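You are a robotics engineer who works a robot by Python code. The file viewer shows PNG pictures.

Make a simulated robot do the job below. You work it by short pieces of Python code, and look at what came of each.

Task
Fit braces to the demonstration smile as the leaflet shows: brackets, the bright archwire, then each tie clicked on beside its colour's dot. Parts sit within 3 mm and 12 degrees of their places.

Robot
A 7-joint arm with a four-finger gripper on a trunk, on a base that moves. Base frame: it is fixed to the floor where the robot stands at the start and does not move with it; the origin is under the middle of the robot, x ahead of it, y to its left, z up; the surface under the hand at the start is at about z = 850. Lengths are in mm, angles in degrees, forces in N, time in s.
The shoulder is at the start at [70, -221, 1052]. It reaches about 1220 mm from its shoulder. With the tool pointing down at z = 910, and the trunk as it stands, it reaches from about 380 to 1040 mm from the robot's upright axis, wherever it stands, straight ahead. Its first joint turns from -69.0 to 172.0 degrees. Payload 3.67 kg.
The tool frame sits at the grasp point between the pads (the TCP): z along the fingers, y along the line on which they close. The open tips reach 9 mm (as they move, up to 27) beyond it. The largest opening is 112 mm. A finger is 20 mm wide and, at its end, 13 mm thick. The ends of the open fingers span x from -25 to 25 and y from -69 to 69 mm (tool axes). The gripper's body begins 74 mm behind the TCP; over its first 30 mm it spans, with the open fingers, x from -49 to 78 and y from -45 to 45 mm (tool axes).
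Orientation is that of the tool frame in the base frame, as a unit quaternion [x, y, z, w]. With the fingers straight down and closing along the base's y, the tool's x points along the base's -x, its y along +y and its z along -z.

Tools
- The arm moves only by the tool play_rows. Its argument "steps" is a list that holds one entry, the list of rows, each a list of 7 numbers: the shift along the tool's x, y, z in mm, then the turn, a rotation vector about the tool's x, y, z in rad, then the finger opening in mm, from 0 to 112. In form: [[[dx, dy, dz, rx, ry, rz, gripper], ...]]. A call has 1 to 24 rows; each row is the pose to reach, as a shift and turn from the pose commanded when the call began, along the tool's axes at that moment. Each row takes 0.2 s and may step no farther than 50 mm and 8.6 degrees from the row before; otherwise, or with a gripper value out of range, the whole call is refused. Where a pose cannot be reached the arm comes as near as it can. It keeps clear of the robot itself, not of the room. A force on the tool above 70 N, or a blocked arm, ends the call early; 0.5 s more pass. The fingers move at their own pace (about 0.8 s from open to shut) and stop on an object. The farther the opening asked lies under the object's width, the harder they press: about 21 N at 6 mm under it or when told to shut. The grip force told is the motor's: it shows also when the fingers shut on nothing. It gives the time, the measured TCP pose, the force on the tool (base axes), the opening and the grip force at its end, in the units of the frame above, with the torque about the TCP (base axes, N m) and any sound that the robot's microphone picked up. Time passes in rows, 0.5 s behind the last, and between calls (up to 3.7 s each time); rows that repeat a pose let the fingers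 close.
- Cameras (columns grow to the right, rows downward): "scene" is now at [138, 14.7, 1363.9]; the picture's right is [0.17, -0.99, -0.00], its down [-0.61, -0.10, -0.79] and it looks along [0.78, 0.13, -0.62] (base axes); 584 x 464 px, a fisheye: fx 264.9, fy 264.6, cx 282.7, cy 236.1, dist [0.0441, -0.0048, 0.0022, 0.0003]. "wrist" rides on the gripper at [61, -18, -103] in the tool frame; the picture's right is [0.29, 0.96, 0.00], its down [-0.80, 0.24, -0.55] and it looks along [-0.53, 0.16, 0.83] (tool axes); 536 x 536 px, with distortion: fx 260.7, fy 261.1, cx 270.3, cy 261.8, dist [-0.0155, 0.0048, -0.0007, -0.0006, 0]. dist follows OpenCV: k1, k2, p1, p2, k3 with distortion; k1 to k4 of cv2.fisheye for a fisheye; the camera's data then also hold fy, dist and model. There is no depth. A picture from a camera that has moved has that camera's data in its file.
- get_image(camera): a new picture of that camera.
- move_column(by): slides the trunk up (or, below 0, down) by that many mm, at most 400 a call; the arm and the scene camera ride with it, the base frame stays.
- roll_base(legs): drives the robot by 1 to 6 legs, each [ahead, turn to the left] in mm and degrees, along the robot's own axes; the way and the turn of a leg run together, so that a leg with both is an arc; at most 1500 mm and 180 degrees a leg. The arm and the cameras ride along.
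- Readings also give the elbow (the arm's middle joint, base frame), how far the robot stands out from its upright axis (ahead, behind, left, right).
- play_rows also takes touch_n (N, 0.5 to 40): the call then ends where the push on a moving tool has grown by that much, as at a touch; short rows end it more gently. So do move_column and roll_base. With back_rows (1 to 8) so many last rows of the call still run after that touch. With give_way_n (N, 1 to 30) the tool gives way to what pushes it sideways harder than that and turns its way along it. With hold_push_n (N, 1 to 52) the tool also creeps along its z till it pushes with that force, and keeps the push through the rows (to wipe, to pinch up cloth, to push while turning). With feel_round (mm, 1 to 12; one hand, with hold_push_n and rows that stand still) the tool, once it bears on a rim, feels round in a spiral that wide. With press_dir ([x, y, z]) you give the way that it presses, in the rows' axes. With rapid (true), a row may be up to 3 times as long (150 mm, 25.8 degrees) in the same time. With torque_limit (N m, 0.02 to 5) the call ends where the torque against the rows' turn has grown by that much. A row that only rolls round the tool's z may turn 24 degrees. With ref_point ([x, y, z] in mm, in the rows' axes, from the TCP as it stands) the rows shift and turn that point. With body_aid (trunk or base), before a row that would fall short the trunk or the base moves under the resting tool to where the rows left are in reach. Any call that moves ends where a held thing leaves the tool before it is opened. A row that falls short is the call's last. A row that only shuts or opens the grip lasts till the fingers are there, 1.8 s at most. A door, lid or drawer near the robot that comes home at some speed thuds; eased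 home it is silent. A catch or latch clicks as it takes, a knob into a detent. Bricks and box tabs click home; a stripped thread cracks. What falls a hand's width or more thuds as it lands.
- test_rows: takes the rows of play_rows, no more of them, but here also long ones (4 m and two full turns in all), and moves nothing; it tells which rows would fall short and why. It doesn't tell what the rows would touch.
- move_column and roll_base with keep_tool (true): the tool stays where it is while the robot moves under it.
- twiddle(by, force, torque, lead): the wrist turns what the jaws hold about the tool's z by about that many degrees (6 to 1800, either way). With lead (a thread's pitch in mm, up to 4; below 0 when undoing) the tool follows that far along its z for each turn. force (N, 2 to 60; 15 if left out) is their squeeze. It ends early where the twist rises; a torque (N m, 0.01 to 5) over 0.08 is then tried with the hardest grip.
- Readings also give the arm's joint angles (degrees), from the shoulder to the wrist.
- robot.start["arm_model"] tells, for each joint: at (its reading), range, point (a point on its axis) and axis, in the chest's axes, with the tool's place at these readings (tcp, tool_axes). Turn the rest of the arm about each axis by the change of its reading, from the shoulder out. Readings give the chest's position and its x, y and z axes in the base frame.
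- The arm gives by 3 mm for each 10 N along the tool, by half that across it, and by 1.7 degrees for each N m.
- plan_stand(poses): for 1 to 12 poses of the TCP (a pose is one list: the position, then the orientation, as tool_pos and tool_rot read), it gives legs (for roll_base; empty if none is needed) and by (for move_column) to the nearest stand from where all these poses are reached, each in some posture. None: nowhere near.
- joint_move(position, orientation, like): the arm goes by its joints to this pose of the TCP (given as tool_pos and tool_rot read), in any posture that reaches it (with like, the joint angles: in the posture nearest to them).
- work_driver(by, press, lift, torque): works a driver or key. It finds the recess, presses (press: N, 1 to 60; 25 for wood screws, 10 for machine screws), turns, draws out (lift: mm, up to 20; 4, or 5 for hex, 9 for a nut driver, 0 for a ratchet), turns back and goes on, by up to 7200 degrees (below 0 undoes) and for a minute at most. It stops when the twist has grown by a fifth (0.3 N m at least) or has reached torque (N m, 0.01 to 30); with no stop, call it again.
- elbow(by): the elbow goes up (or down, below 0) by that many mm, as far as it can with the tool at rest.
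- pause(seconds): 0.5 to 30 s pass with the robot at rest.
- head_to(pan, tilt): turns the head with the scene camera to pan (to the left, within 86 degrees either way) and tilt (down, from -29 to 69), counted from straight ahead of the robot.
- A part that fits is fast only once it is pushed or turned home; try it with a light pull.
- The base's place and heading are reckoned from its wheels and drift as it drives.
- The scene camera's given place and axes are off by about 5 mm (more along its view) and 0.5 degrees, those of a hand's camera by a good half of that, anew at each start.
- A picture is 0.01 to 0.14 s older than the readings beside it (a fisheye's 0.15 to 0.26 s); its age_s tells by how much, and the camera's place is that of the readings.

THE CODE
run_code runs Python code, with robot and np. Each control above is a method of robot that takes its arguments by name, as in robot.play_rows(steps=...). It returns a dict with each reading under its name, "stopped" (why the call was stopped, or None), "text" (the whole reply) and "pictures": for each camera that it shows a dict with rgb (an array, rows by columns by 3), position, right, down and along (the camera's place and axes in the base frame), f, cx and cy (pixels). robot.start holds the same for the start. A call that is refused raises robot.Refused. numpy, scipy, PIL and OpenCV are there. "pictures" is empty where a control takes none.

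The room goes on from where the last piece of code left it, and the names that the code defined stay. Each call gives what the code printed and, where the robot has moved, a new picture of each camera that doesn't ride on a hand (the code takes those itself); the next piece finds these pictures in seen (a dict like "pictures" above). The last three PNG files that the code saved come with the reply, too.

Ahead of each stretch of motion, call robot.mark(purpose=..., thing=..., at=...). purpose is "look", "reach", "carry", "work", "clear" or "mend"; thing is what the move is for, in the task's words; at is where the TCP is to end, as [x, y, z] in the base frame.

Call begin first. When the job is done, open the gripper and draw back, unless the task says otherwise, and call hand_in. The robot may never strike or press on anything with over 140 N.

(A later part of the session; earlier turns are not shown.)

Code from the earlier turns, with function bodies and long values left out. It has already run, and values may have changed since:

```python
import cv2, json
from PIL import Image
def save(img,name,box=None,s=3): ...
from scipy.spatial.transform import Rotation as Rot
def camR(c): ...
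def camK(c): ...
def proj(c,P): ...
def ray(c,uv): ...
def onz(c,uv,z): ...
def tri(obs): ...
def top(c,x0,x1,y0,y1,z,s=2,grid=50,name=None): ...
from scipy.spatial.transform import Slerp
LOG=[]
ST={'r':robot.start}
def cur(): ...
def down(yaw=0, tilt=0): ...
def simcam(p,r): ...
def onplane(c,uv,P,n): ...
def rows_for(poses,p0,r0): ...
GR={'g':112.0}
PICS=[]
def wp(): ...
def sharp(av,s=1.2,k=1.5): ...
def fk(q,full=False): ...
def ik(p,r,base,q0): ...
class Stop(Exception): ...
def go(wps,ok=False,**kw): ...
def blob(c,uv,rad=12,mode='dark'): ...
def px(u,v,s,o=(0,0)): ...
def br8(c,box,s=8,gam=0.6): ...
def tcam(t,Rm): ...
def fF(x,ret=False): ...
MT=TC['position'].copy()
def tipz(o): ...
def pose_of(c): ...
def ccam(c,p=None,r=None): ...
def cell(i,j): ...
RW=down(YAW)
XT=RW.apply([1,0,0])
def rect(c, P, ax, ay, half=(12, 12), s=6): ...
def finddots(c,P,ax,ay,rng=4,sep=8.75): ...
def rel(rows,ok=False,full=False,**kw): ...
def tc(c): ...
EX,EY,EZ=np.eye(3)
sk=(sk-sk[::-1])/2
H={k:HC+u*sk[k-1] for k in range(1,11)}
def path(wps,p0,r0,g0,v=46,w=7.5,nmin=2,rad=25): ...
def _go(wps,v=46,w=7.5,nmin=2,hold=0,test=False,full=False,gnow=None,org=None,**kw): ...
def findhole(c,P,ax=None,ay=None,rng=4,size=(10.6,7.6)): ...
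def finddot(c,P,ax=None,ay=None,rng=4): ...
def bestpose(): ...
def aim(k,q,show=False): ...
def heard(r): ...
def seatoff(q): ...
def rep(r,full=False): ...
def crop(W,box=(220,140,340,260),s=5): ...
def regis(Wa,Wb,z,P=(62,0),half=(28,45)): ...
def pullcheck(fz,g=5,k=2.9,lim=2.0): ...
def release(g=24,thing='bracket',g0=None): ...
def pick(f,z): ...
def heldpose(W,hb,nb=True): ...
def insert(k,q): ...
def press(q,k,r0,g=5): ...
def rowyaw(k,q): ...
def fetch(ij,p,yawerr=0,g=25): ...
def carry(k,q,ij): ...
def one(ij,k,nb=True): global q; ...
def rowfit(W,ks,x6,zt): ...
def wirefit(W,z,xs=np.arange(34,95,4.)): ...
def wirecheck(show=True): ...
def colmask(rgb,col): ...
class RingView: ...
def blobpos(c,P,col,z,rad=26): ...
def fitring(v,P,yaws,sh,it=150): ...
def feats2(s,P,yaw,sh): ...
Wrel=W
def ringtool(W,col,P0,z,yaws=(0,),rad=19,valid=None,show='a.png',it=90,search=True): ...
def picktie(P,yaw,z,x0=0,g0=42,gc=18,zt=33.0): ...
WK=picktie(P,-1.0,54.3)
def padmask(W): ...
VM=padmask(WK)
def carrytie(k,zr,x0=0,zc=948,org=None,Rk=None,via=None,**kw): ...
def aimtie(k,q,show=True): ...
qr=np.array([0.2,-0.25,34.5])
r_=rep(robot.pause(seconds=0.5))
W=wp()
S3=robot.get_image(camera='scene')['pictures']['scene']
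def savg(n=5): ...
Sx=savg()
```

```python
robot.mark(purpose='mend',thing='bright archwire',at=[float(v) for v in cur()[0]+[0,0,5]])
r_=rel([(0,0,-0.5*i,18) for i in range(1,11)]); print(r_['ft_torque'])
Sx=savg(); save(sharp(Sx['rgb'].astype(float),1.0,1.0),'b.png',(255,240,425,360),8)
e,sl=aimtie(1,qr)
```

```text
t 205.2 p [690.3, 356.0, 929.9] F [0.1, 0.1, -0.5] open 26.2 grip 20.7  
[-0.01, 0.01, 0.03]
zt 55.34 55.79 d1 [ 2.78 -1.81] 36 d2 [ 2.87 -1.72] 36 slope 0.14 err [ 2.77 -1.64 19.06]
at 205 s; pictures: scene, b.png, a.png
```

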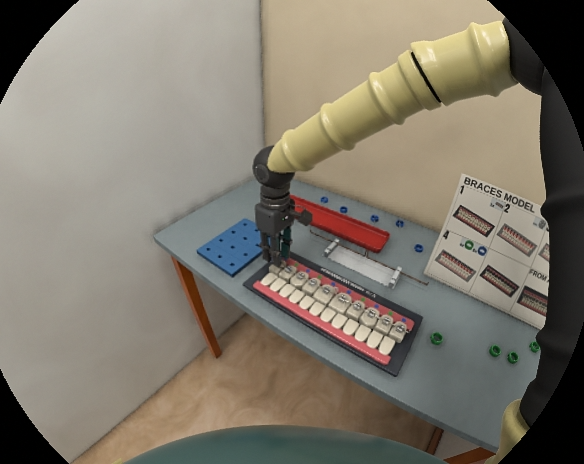

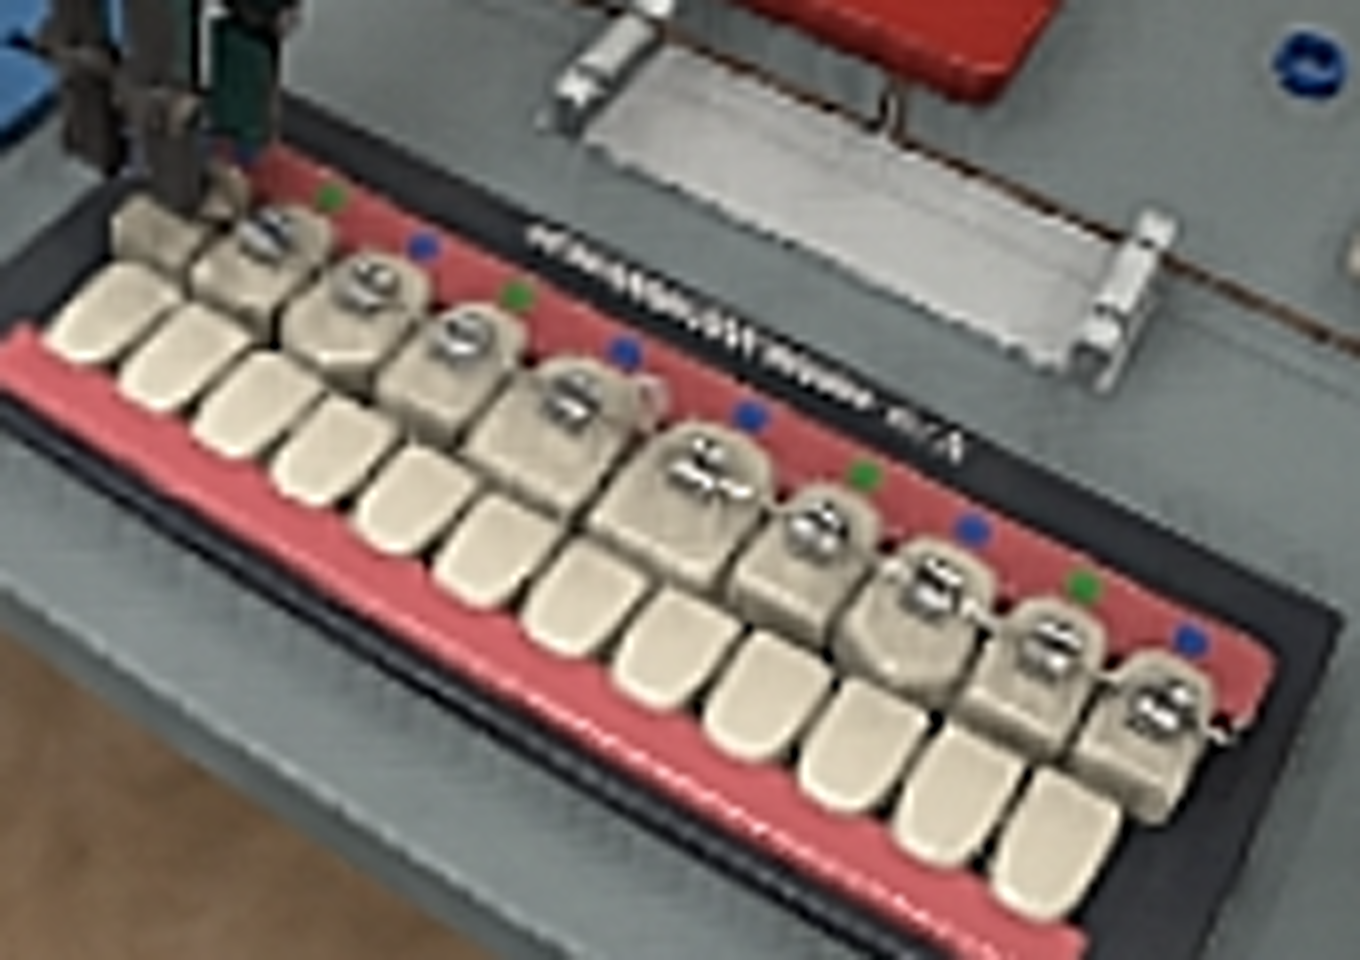

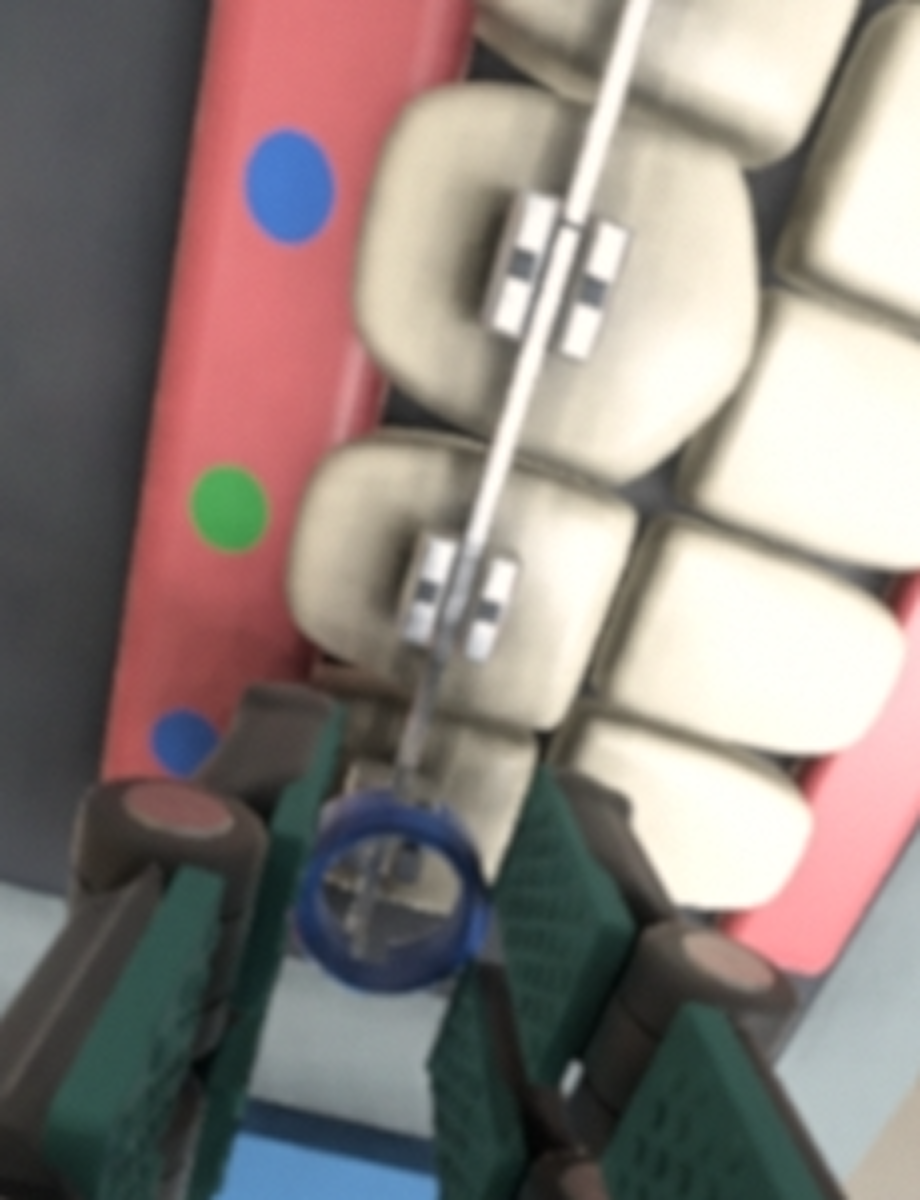

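```python
W=PICS[-1]; T=tc(W); zt=55.5
Image.fromarray(br8(W,(235,185,300,255),14,0.75)).save('a.png')
ims=[]
for z in (zt-7,zt-12,zt-15):
    im=np.clip(rect(T,[0,0,z],EX,EY,(25,14),14),0,255).astype(np.uint8).copy()
    for x in range(-25,26,5): cv2.line(im,(0,(x+25)*14),(12,(x+25)*14),(255,255,0),1); cv2.putText(im,str(x),(14,(x+25)*14+4),0,0.4,(255,255,0),1)
    ims.append(im)
Image.fromarray(np.hstack(ims)).save('b.png')
im=np.clip(rect(tc(Wrel),[15,0,43.5-7-23.5+1.5],EX,EY,(25,14),14),0,255).astype(np.uint8)
print(onplane(tc(Wrel),[px(395,715,5,(200,60)),px(372,795,5,(200,60))],np.array([0,0,13.]),EZ),finddots(tc(Wrel),[37,0,31.5],EX,EY,3)['P'],finddots(tc(Wrel),[-7.5,0,31.5],EX,EY,3)['P'])
```

```text
[[19.61  0.03 13.  ]
 [11.12  0.34 13.  ]] [37.31 -1.   31.5 ] [-6.31 -0.5  31.5 ]
at 205 s; pictures: a.png, b.png
```

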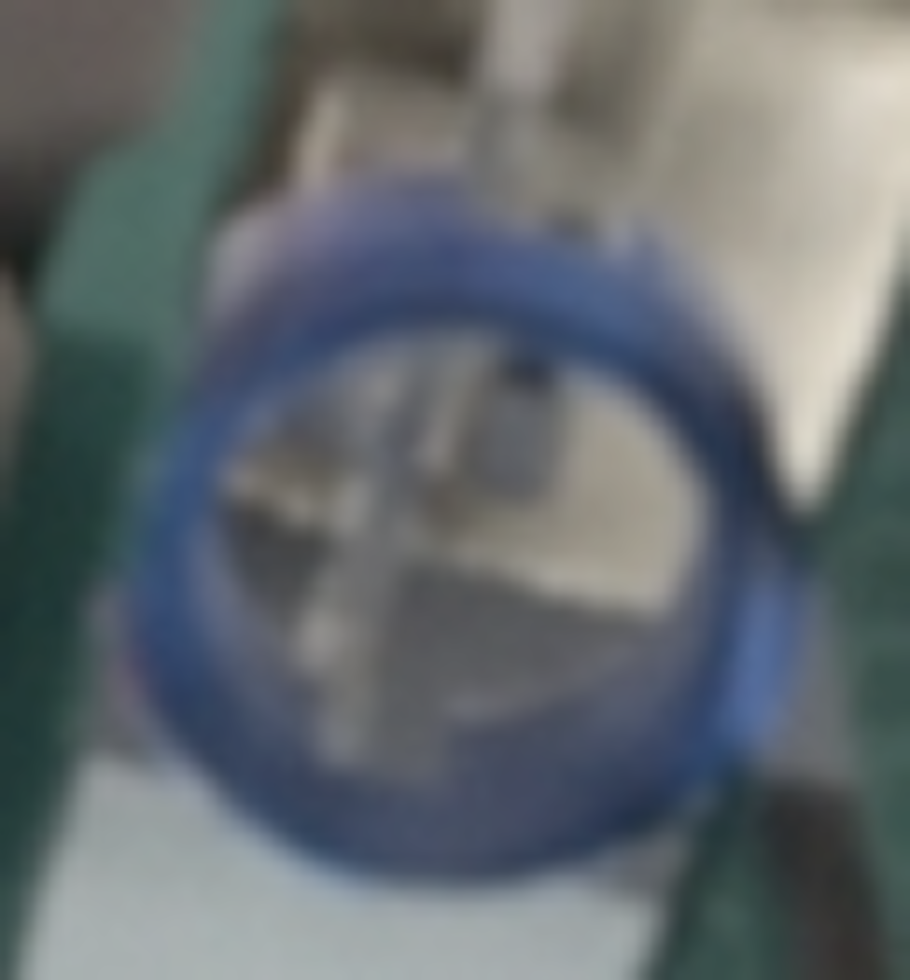

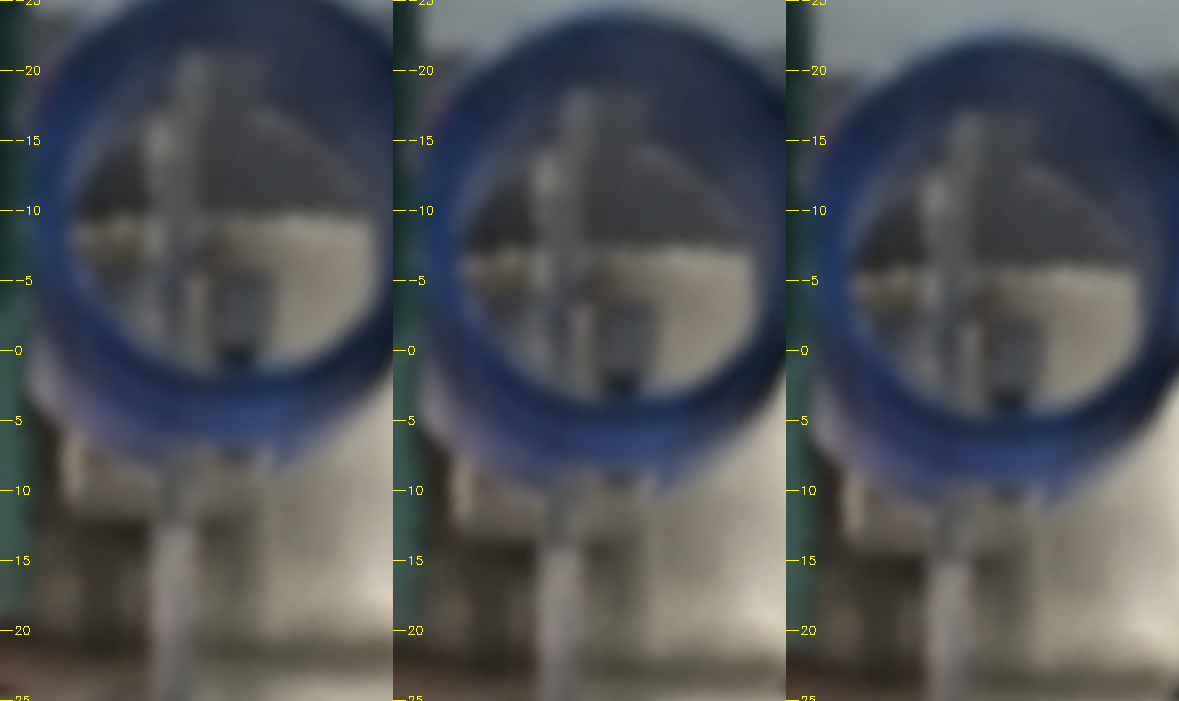

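```python
robot.mark(purpose='carry',thing='blue tie',at=[*H[1][:2],912])
rel([(2.0,-1.2,0.5,18),(2.9,-1.7,1,18)])
e,sl=aimtie(1,qr)
```

```text
t 205.8 p [692.6, 354.0, 929.2] F [0.5, 0.0, 0.5] open 26.2 grip 20.5  
zt 54.28 54.54 d1 [0.92 0.76] 36 d2 [1.03 0.85] 36 slope 0.14 err [ 0.93  0.92 17.91]
at 206 s; pictures: scene, a.png
```

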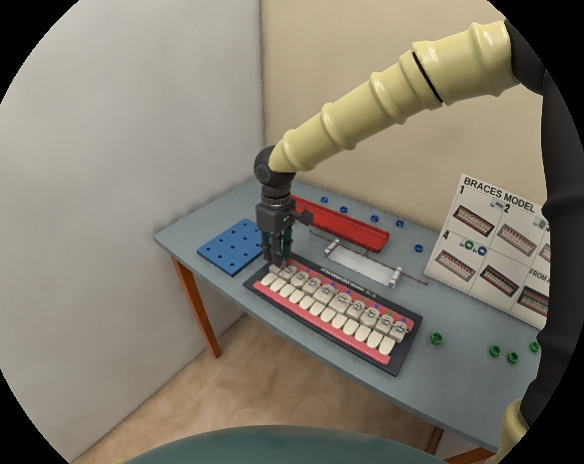

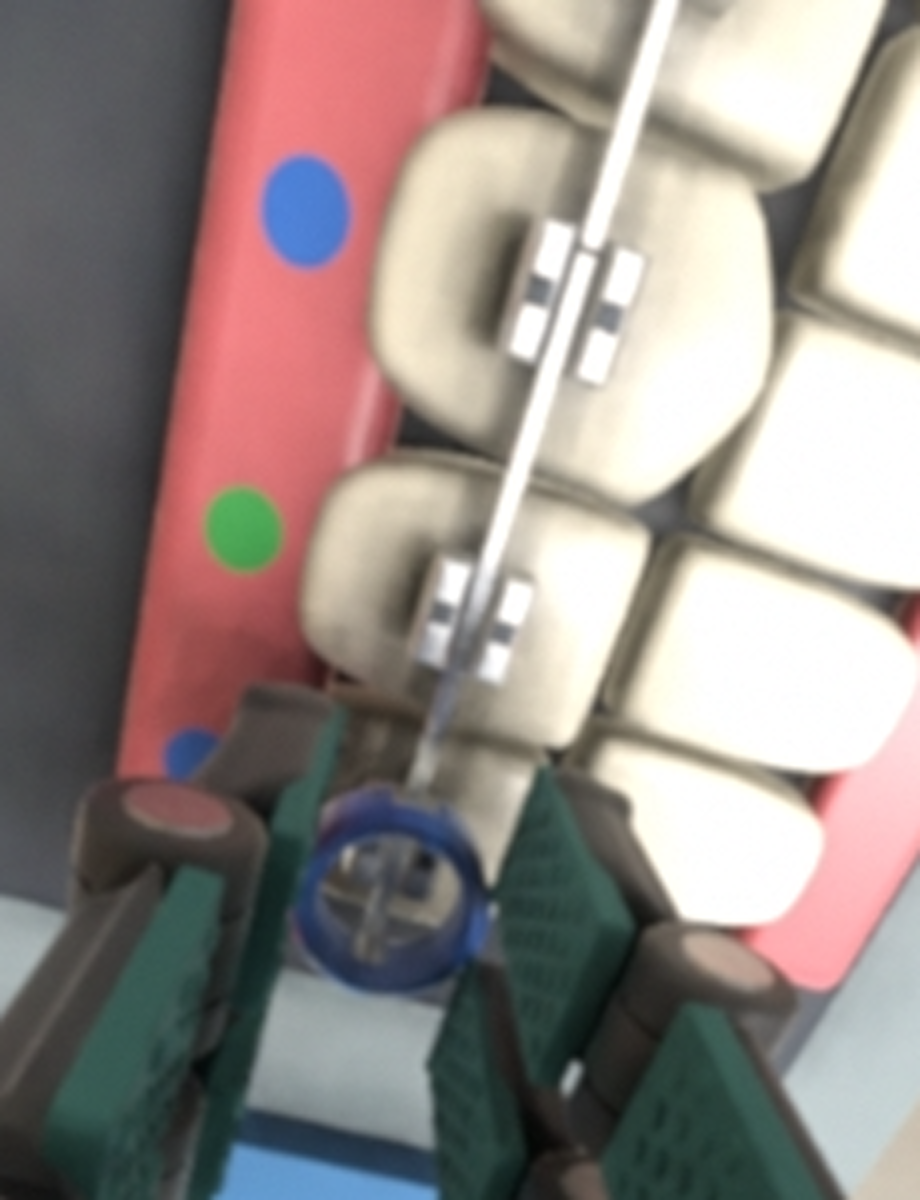

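```python
robot.mark(purpose='work',thing='blue tie',at=[*H[1][:2],912])
dx,dy=1.0,0.8
r_=rel([(dx,dy,z,18) for z in (1.5,4,6.5,9,11.5,14,16,18)],touch_n=3); print(r_['ft_torque'])
e,sl=aimtie(1,qr)
```

```text
t 208.0 p [692.7, 351.7, 914.2] F [0.2, -0.1, 0.9] open 26.2 grip 20.3 STOP stopped in row 8: the force on the tool changed  
[-0.05, 0.0, -0.01]
zt 38.65 38.81 d1 [-0.52  0.4 ] 36 d2 [-0.4   0.51] 36 slope 0.17 err [-0.51  0.55  2.23]
at 208 s; pictures: scene, a.png
```

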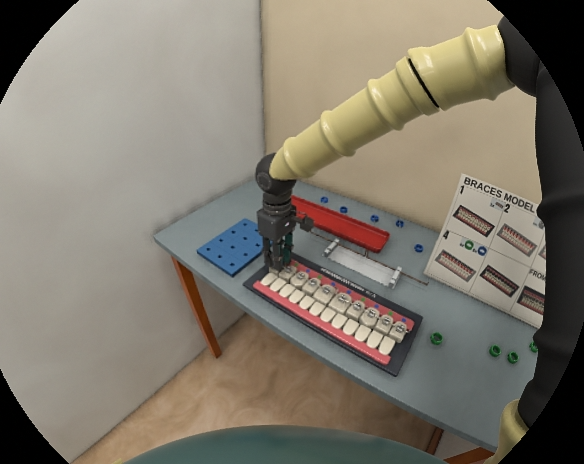

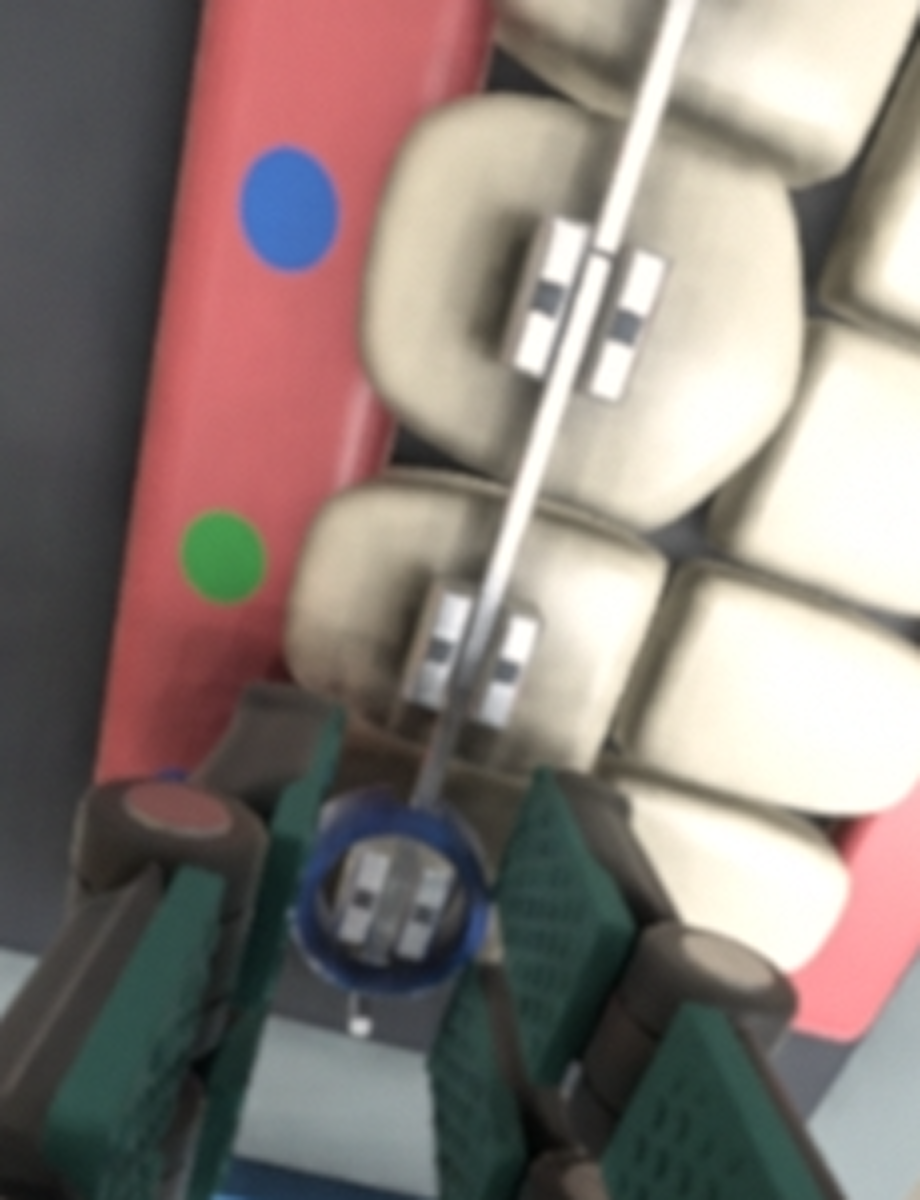

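```python
r_=rel([(-0.1,0.1,2,18),(-0.2,0.2,4,18),(-0.2,0.2,5,18),(-0.2,0.2,5,18),(-0.2,0.2,5,18)]); print(r_['ft_torque'])
e,sl=aimtie(1,qr)
```

```text
t 209.1 p [692.4, 351.5, 913.8] F [1.97, 1.48, 12.04] open 26.2 grip 20.2  
[-0.01, -0.02, -0.05]
zt 38.92 38.26 d1 [-0.73  0.14] 36 d2 [-0.51  0.18] 36 slope 0.06 err [-0.67  0.36  2.09]
at 209 s; pictures: scene, a.png
```

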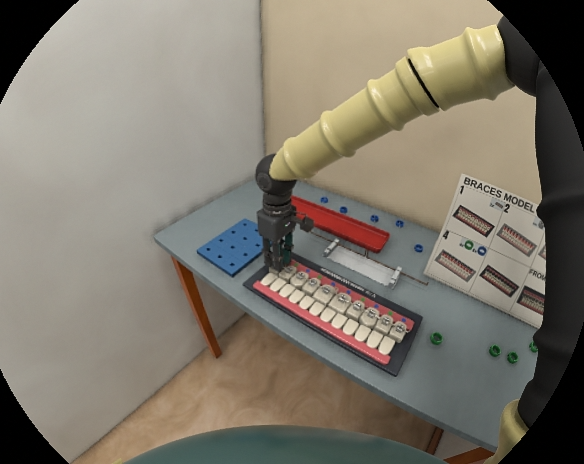

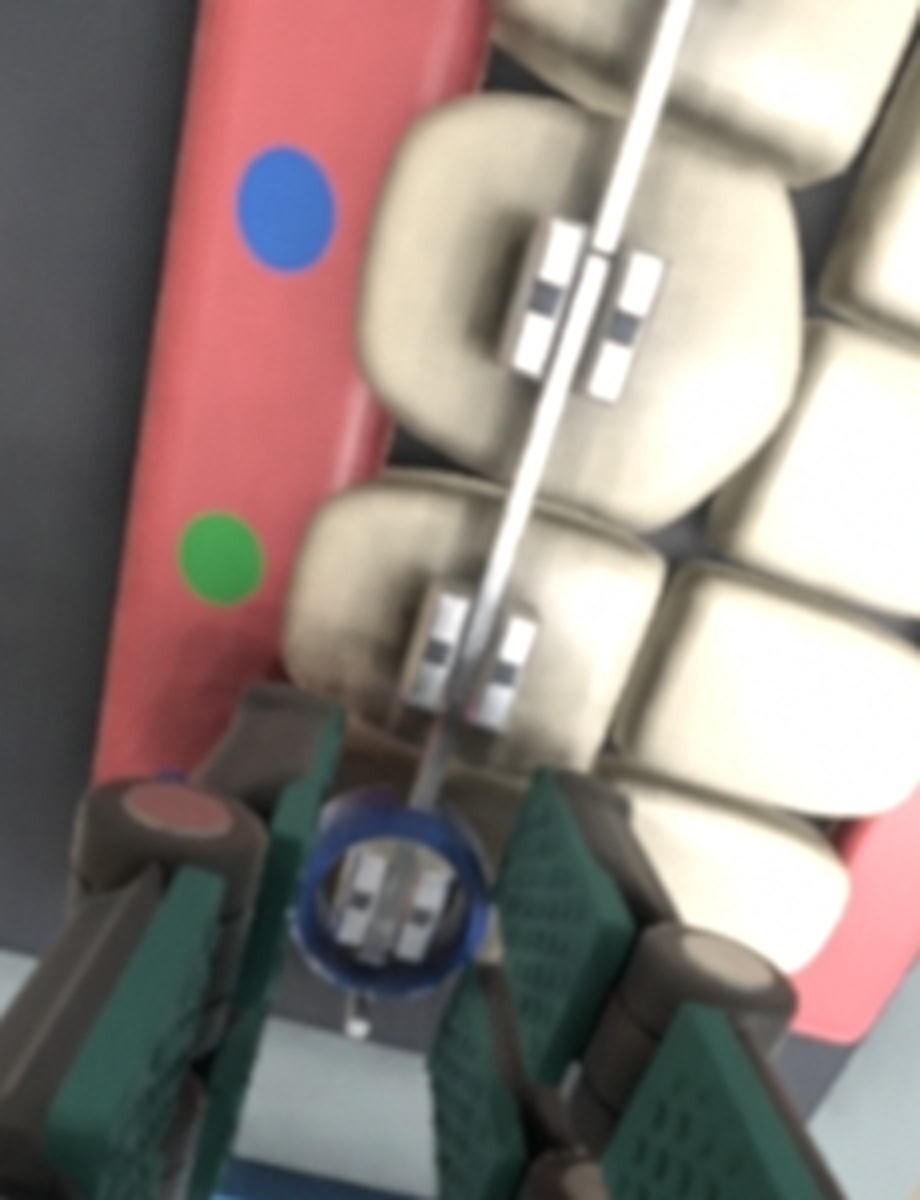

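```python
r_=rel([(-0.2,-0.2,1.8,18),(-0.3,-0.3,3,18),(-0.3,-0.3,3,18),(-0.3,-0.3,3,18)]); print(r_['ft_torque'])
e,sl=aimtie(1,qr)
Image.fromarray(np.hstack([br8(PICS[-3],(230,180,310,270),7,0.7),br8(PICS[-1],(230,180,310,270),7,0.7)])).save('a.png')
```

```text
t 210.0 p [691.3, 352.1, 913.8] F [0.14, -0.35, 16.66] open 26.2 grip 20.0  
[0.01, 0.03, -0.02]
zt 38.87 38.17 d1 [-0.72  0.15] 36 d2 [-0.49  0.18] 36 slope 0.05 err [-0.66  0.37  2.02]
at 210 s; pictures: scene, a.png
```

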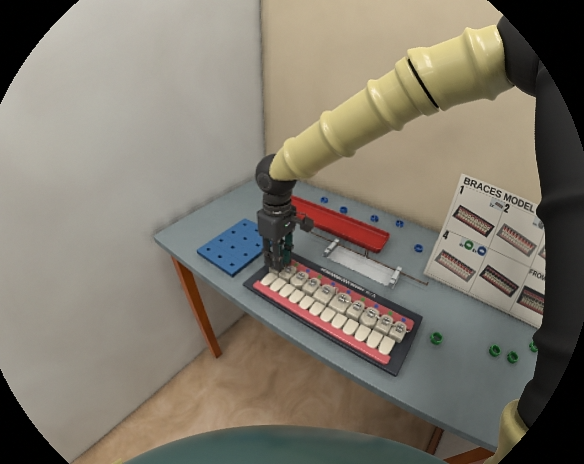

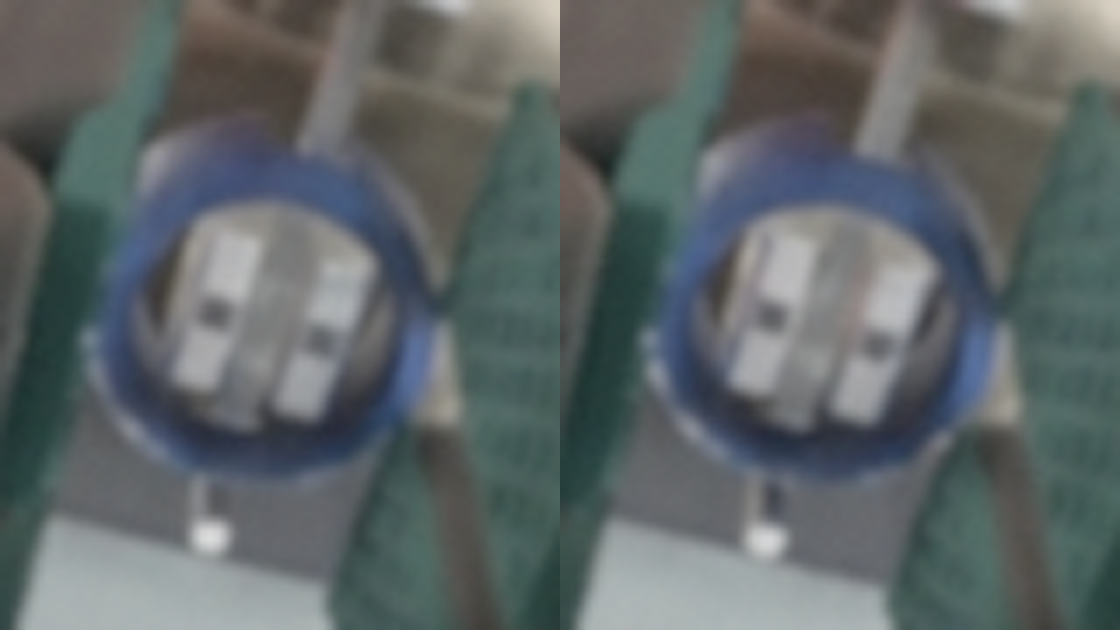

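```python
r_=rel([(0,0,0,12),(0,0,2,12),(0,0,3.3,12),(0,0,3.3,12),(0,0,3.3,12)]); print(r_['ft_torque'])
e,sl=aimtie(1,qr)
Image.fromarray(np.hstack([br8(PICS[-2],(230,180,310,270),7,0.7),br8(PICS[-1],(230,180,310,270),7,0.7)])).save('a.png')
```

```text
t 211.2 p [691.1, 353.1, 909.9] F [-0.25, -0.98, 19.08] open 26.2 grip 20.1  
[0.01, 0.03, -0.01]
zt 35.71 35.58 d1 [-0.56  0.23] 36 d2 [-0.39  0.25] 36 slope 0.04 err [-0.53  0.45 -0.85]
at 211 s; pictures: scene, a.png
```

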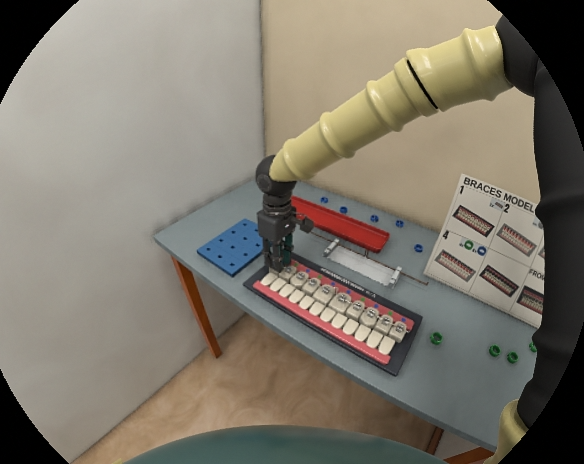

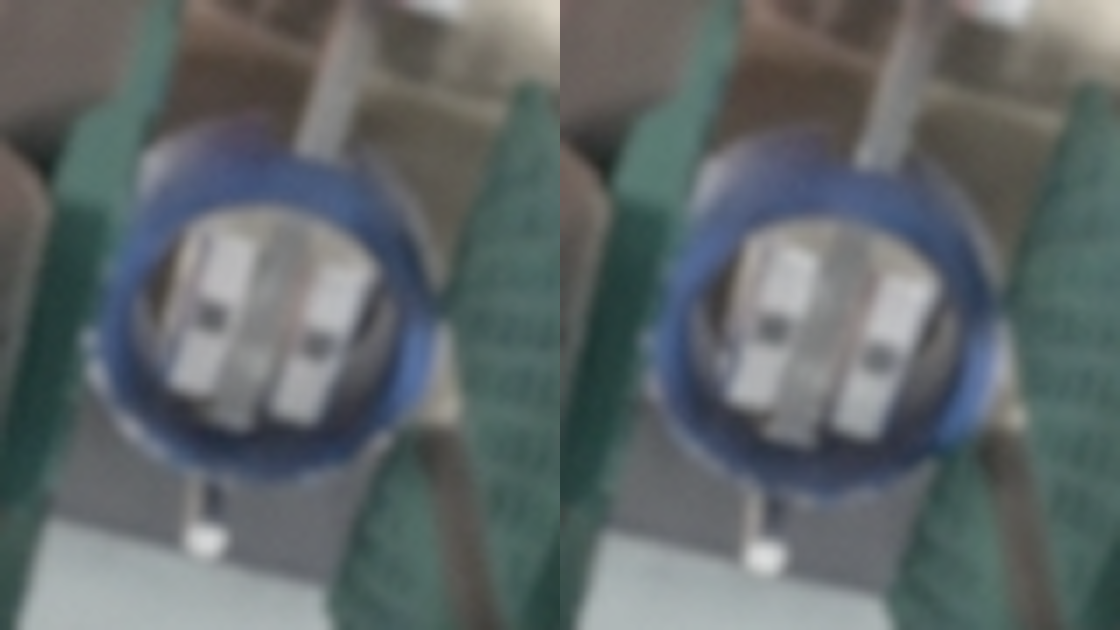

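```python
robot.mark(purpose='work',thing='blue tie',at=[*H[1][:2],919])
r_=rel([(0,0,-3,12),(0,0,-5.3,12),(0,0,-5.3,33)])
r_=rel([(0,0,-8,33),(-0.4,0.2,-14,33),(-0.4,0.2,-15,33),(-0.4,0.2,-15,17)])
e,sl=aimtie(1,np.array([0,0,34.5]))
Image.fromarray(br8(PICS[-1],(225,170,315,270),8,0.7)).save('b.png')
```

```text
t 212.5 p [692.4, 353.9, 907.5] F [-0.7, 0.1, 0.1] open 33.2 grip 0.1  
t 213.9 p [691.7, 352.7, 922.3] F [-0.2, -0.5, 0.4] open 17.1 grip 0.0  
zt 47.81 48.2 d1 [-0.69  0.84] 36 d2 [-0.59  0.86] 36 slope 0.04 err [-0.49  0.82 11.5 ]
at 214 s; pictures: scene, a.png, b.png
```

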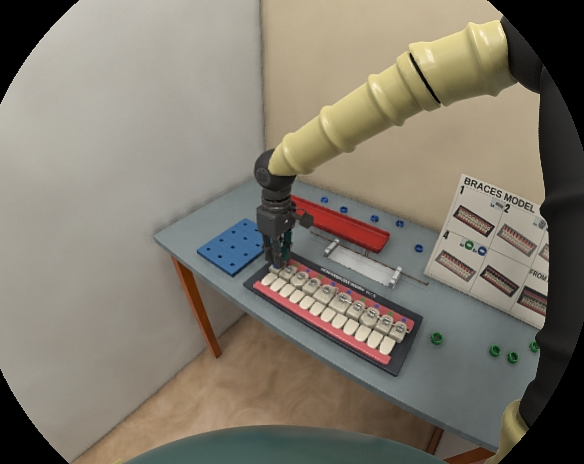

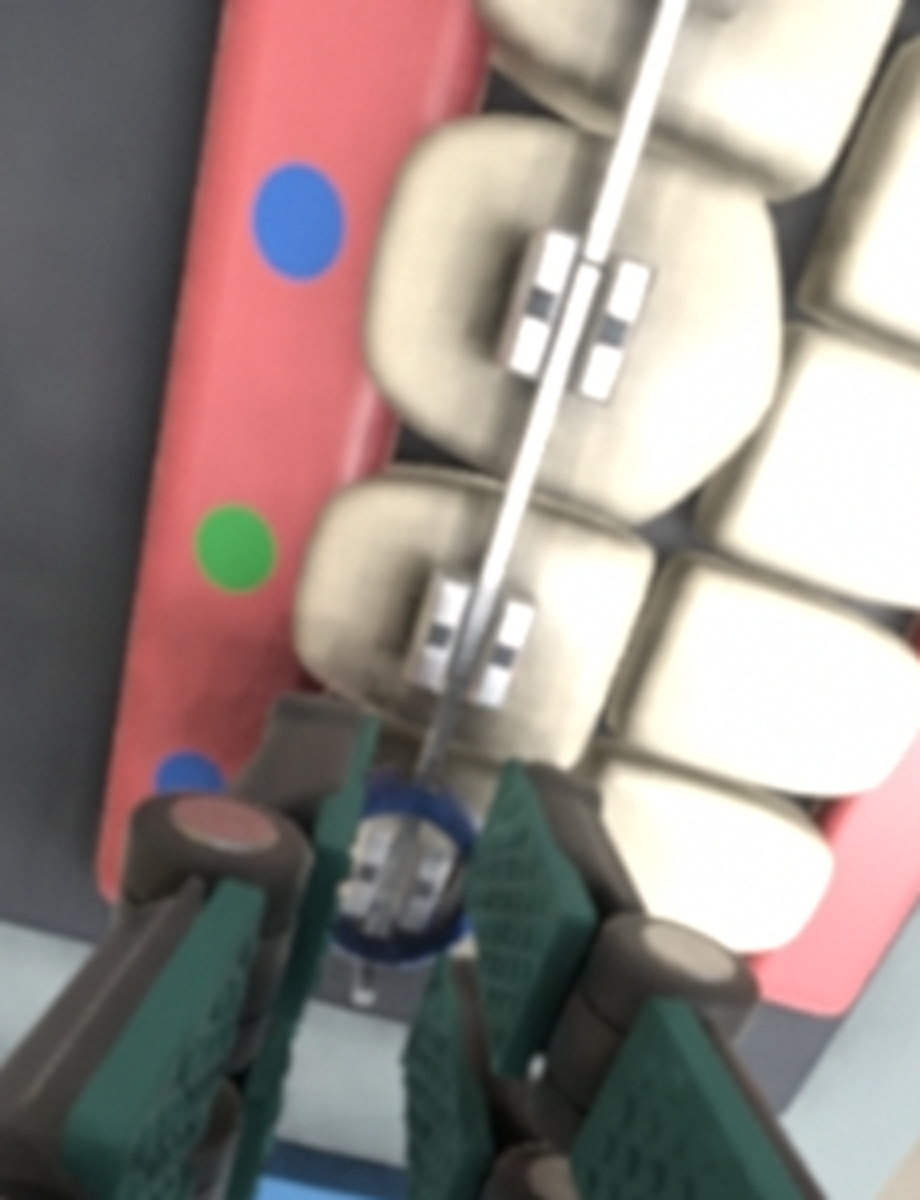

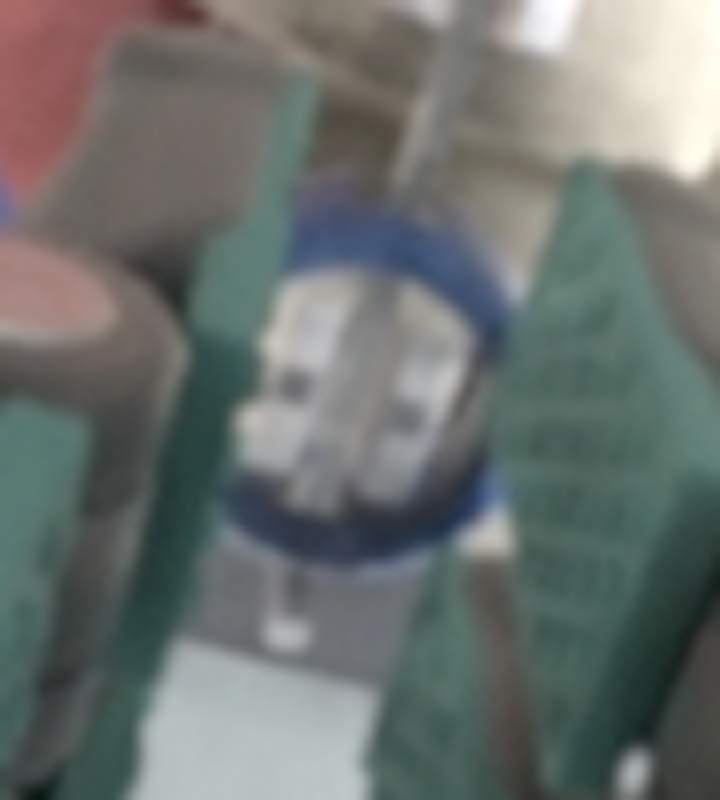

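```python
r_=rel([(-0.5,0.7,z,17) for z in (1.5,3.5,5.5,7.5,9.5)],touch_n=3); print(r_['ft_torque'])
e,sl=aimtie(1,np.array([0,0,34.5]),False)
r_=rel([(0,0,3,17),(0,0,6,17),(0,0,8.5,17),(0,0,10,17),(0,0,10,17),(0,0,10,17)]); print(r_['ft_torque'])
e,sl=aimtie(1,np.array([0,0,34.5]),False)
Image.fromarray(np.hstack([br8(PICS[-2],(230,180,310,270),7,0.7),br8(PICS[-1],(230,180,310,270),7,0.7)])).save('a.png')
```

```text
t 215.3 p [689.5, 353.3, 916.8] F [0.6, 0.1, 1.0] open 17.1 grip 0.0 STOP stopped in row 5: the force on the tool changed  
[-0.02, -0.02, -0.02]
zt 42.19 42.74 d1 [ 0.33 -0.96] 36 d2 [ 0.42 -0.9 ] 36 slope 0.09 err [ 0.53 -1.02  5.96]
t 216.6 p [689.7, 353.4, 916.4] F [-2.63, -2.72, 23.22] open 17.1 grip 0.3  
[-0.14, 0.03, 0.03]
zt 41.5 42.32 d1 [ 0.52 -0.6 ] 36 d2 [ 0.56 -0.61] 36 slope -0.01 err [ 0.69 -0.6   5.41]
at 217 s; pictures: scene, a.png
```

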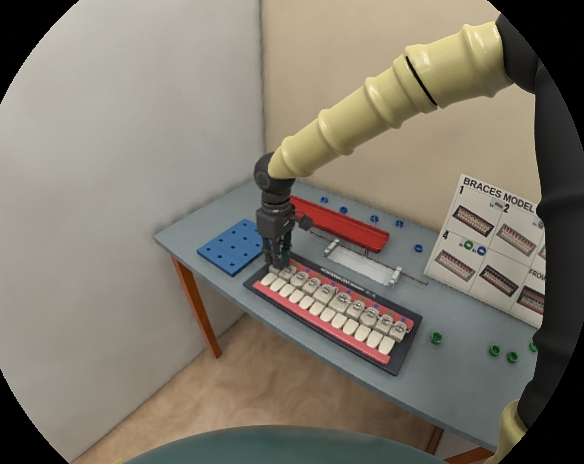

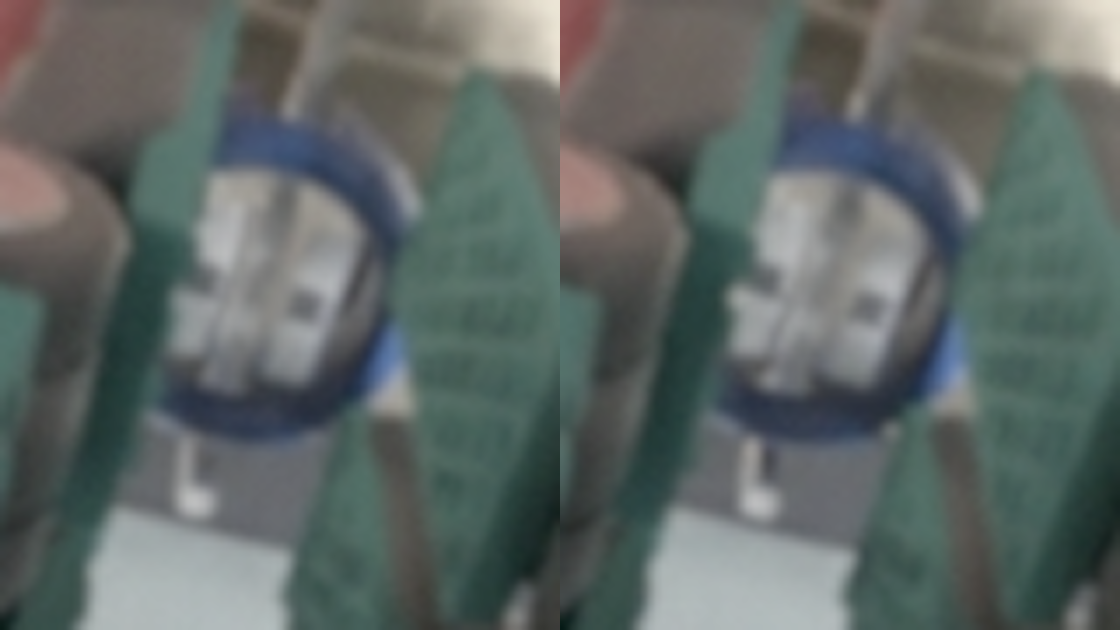

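```python
r_=rel([(0.2,0.2,2.5,17),(0.3,0.3,5,17),(0.3,0.3,5,17),(0.3,0.3,5,17)],full=True)
e,sl=aimtie(1,np.array([0,0,34.5]),False)
for l in LOG:
    if 'heard' in l or l['stopped']: print(l['clock'],l.get('heard'),(l['stopped'] or '')[:30])
```

```text
clock: 217.5
tool_pos: [691.6, 353.6, 916.7]
tool_rot: [-0.654, 0.756, 0.0, 0.003]
contact_force: [-0.1, -2.2, 35.1]
mean force: [-0.93, -2.0, 34.39]
ft_torque: [-0.15, -0.03, 0.01]
opening: 17.1
grip_force: 0.4
joint angles: [139.0, 2.3, 44.5, 107.1, -39.4, -49.4, 2.4]
elbow: [632.1, -23.9, 1426.6]
joints allow a turn about the tool's z of: [90.0, -190.0]
trunk travel left (down, up): [-499.0, 341.0]
robot x, y, heading: [147.0, 26.2, 20.6]
stands out: [685.0, 280.0, 300.0, 308.0]
chest position: [148.0, 25.9, 1051.8]
chest axes: [[0.9358, 0.3525, 0.0018], [-0.3525, 0.9358, 0.0007], [-0.0014, -0.0012, 1.0]]
head pan, tilt: [9.8, 38.1]
stops so far: 1
zt 41.62 42.13 d1 [ 0.57 -0.6 ] 36 d2 [ 0.65 -0.66] 36 slope -0.1 err [ 0.76 -0.54  5.38]
4.2 None stopped in row 6: the arm was 
20.8 None stopped in row 5: the force on
23.5 None stopped in row 6: the force on
26.3 snap 
27.2 pop 
29.3 snap 
42.2 snap 
44.8 pop 
46.9 snap 
48.7 pop 
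50.8 snap 
54.4 pop 
57.5 None stopped in row 7: the force on
66.6 snap 
70.5 None stopped in row 3: the force on
81.6 None stopped in row 4: the force on
97.5 None stopped in row 3: the force on
99.7 snap 
102.9 pop 
104.5 snap 
116.2 snap 
127.6 snap 
137.3 None stopped in row 4: the force on
140.0 snap 
151.2 snap 
161.3 snap 
171.5 snap 
181.1 snap 
190.3 None stopped in row 5: the force on
192.5 None stopped in row 8: the force on
208.0 None stopped in row 8: the force on
215.3 None stopped in row 5: the force on
at 218 s; pictures: scene
```

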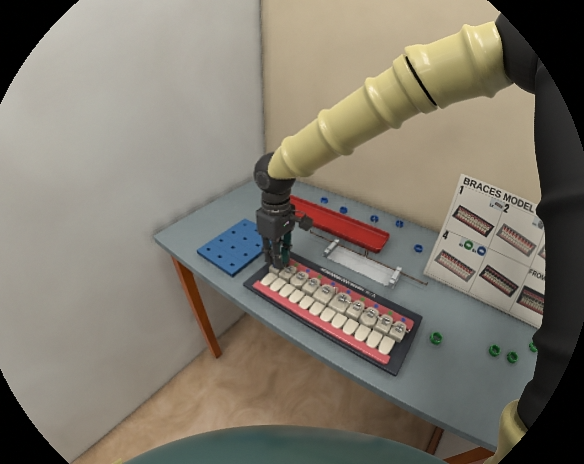

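```python
robot.mark(purpose='work',thing='blue tie',at=[*H[1][:2],910])
r_=rel([(0,0,-7,17),(0,0,-13,17),(0,0,-15,20),(0,0,-15,34)])
e,sl=aimtie(1,np.array([-0.3,0,34.5]),False)
dx,dy,dz=e[0],e[1],e[2]+1.5
r_=rel([(dx,dy,dz*0.5,34),(dx,dy,dz*0.9,34),(dx,dy,dz,34)])
e,sl=aimtie(1,np.array([-0.3,0,34.5]),False)
Image.fromarray(br8(PICS[-1],(225,170,315,270),9,0.7)).save('a.png')
```

```text
t 218.6 p [691.2, 354.2, 917.8] F [0.1, 0.1, 0.0] open 34.4 grip 0.0  
zt 43.01 42.81 d1 [-0.04 -1.06] 36 d2 [ 0.11 -1.1 ] 36 slope -0.07 err [ 0.48 -1.02  6.41]
t 219.5 p [690.9, 353.7, 908.7] F [0.2, -0.2, 0.0] open 34.4 grip 0.0  
zt 33.91 34.26 d1 [-0.44  0.03] 36 d2 [-0.33  0.01] 36 slope -0.03 err [ 0.06  0.05 -2.42]
at 220 s; pictures: scene, a.png
```

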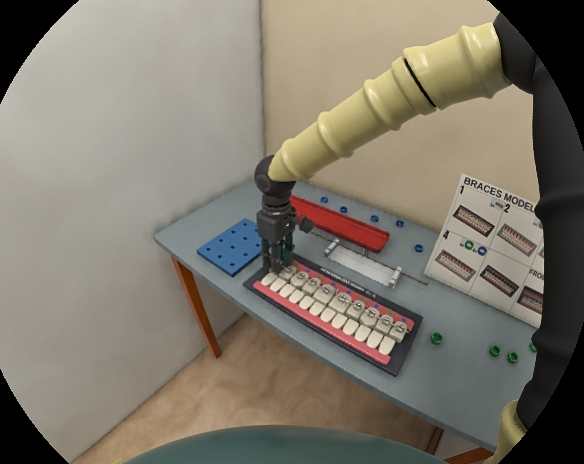

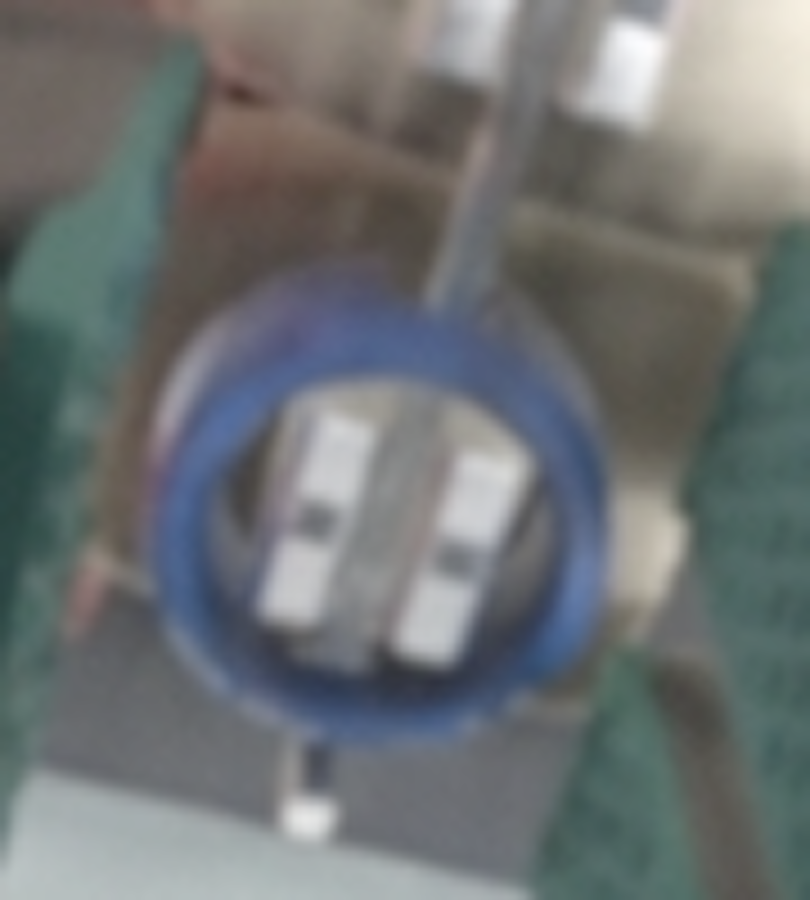

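```python
Wpre=PICS[-1]
r_=rel([(0,0,0,23),(0,0,0,23),(0,0,0,23)])
fz=r_['mean force'][2]
r_=rel([(0,0,-0.4*i,23) for i in range(1,9)],touch_n=max(1.2,fz+1.2),full=True)
e,sl=aimtie(1,np.array([-0.3,0,34.5]),False)
Image.fromarray(np.hstack([br8(Wpre,(225,170,315,270),7,0.7),br8(PICS[-1],(225,170,315,270),7,0.7)])).save('a.png')
```

```text
t 220.7 p [691.1, 353.9, 908.7] F [0.14, -0.17, 0.08] open 26.1 grip 10.1  
clock: 222.1
tool_pos: [692.5, 354.1, 911.2]
tool_rot: [-0.655, 0.756, 0.0, 0.0]
contact_force: [-0.8, 0.1, -0.1]
ft_torque: [-0.02, 0.01, 0.0]
opening: 26.1
grip_force: 9.5
joint angles: [138.9, 2.0, 44.1, 107.3, -39.3, -48.9, 2.3]
elbow: [627.5, -19.6, 1423.6]
joints allow a turn about the tool's z of: [90.0, -190.0]
trunk travel left (down, up): [-499.0, 341.0]
robot x, y, heading: [147.0, 26.2, 20.6]
stands out: [687.0, 280.0, 300.0, 307.0]
chest position: [150.2, 25.5, 1050.7]
chest axes: [[0.9358, 0.3526, -0.0001], [-0.3526, 0.9358, 0.0002], [0.0002, -0.0001, 1.0]]
head pan, tilt: [9.8, 38.1]
stops so far: 1
stopped in row 5: the force on the tool changed by as much as was asked; the commanded pose now lies on the row's line, as far along as the tool got
zt 36.1 35.57 d1 [-0.2   0.09] 36 d2 [0.02 0.07] 36 slope -0.03 err [ 0.36  0.1  -0.67]
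at 222 s; pictures: scene, a.png
```

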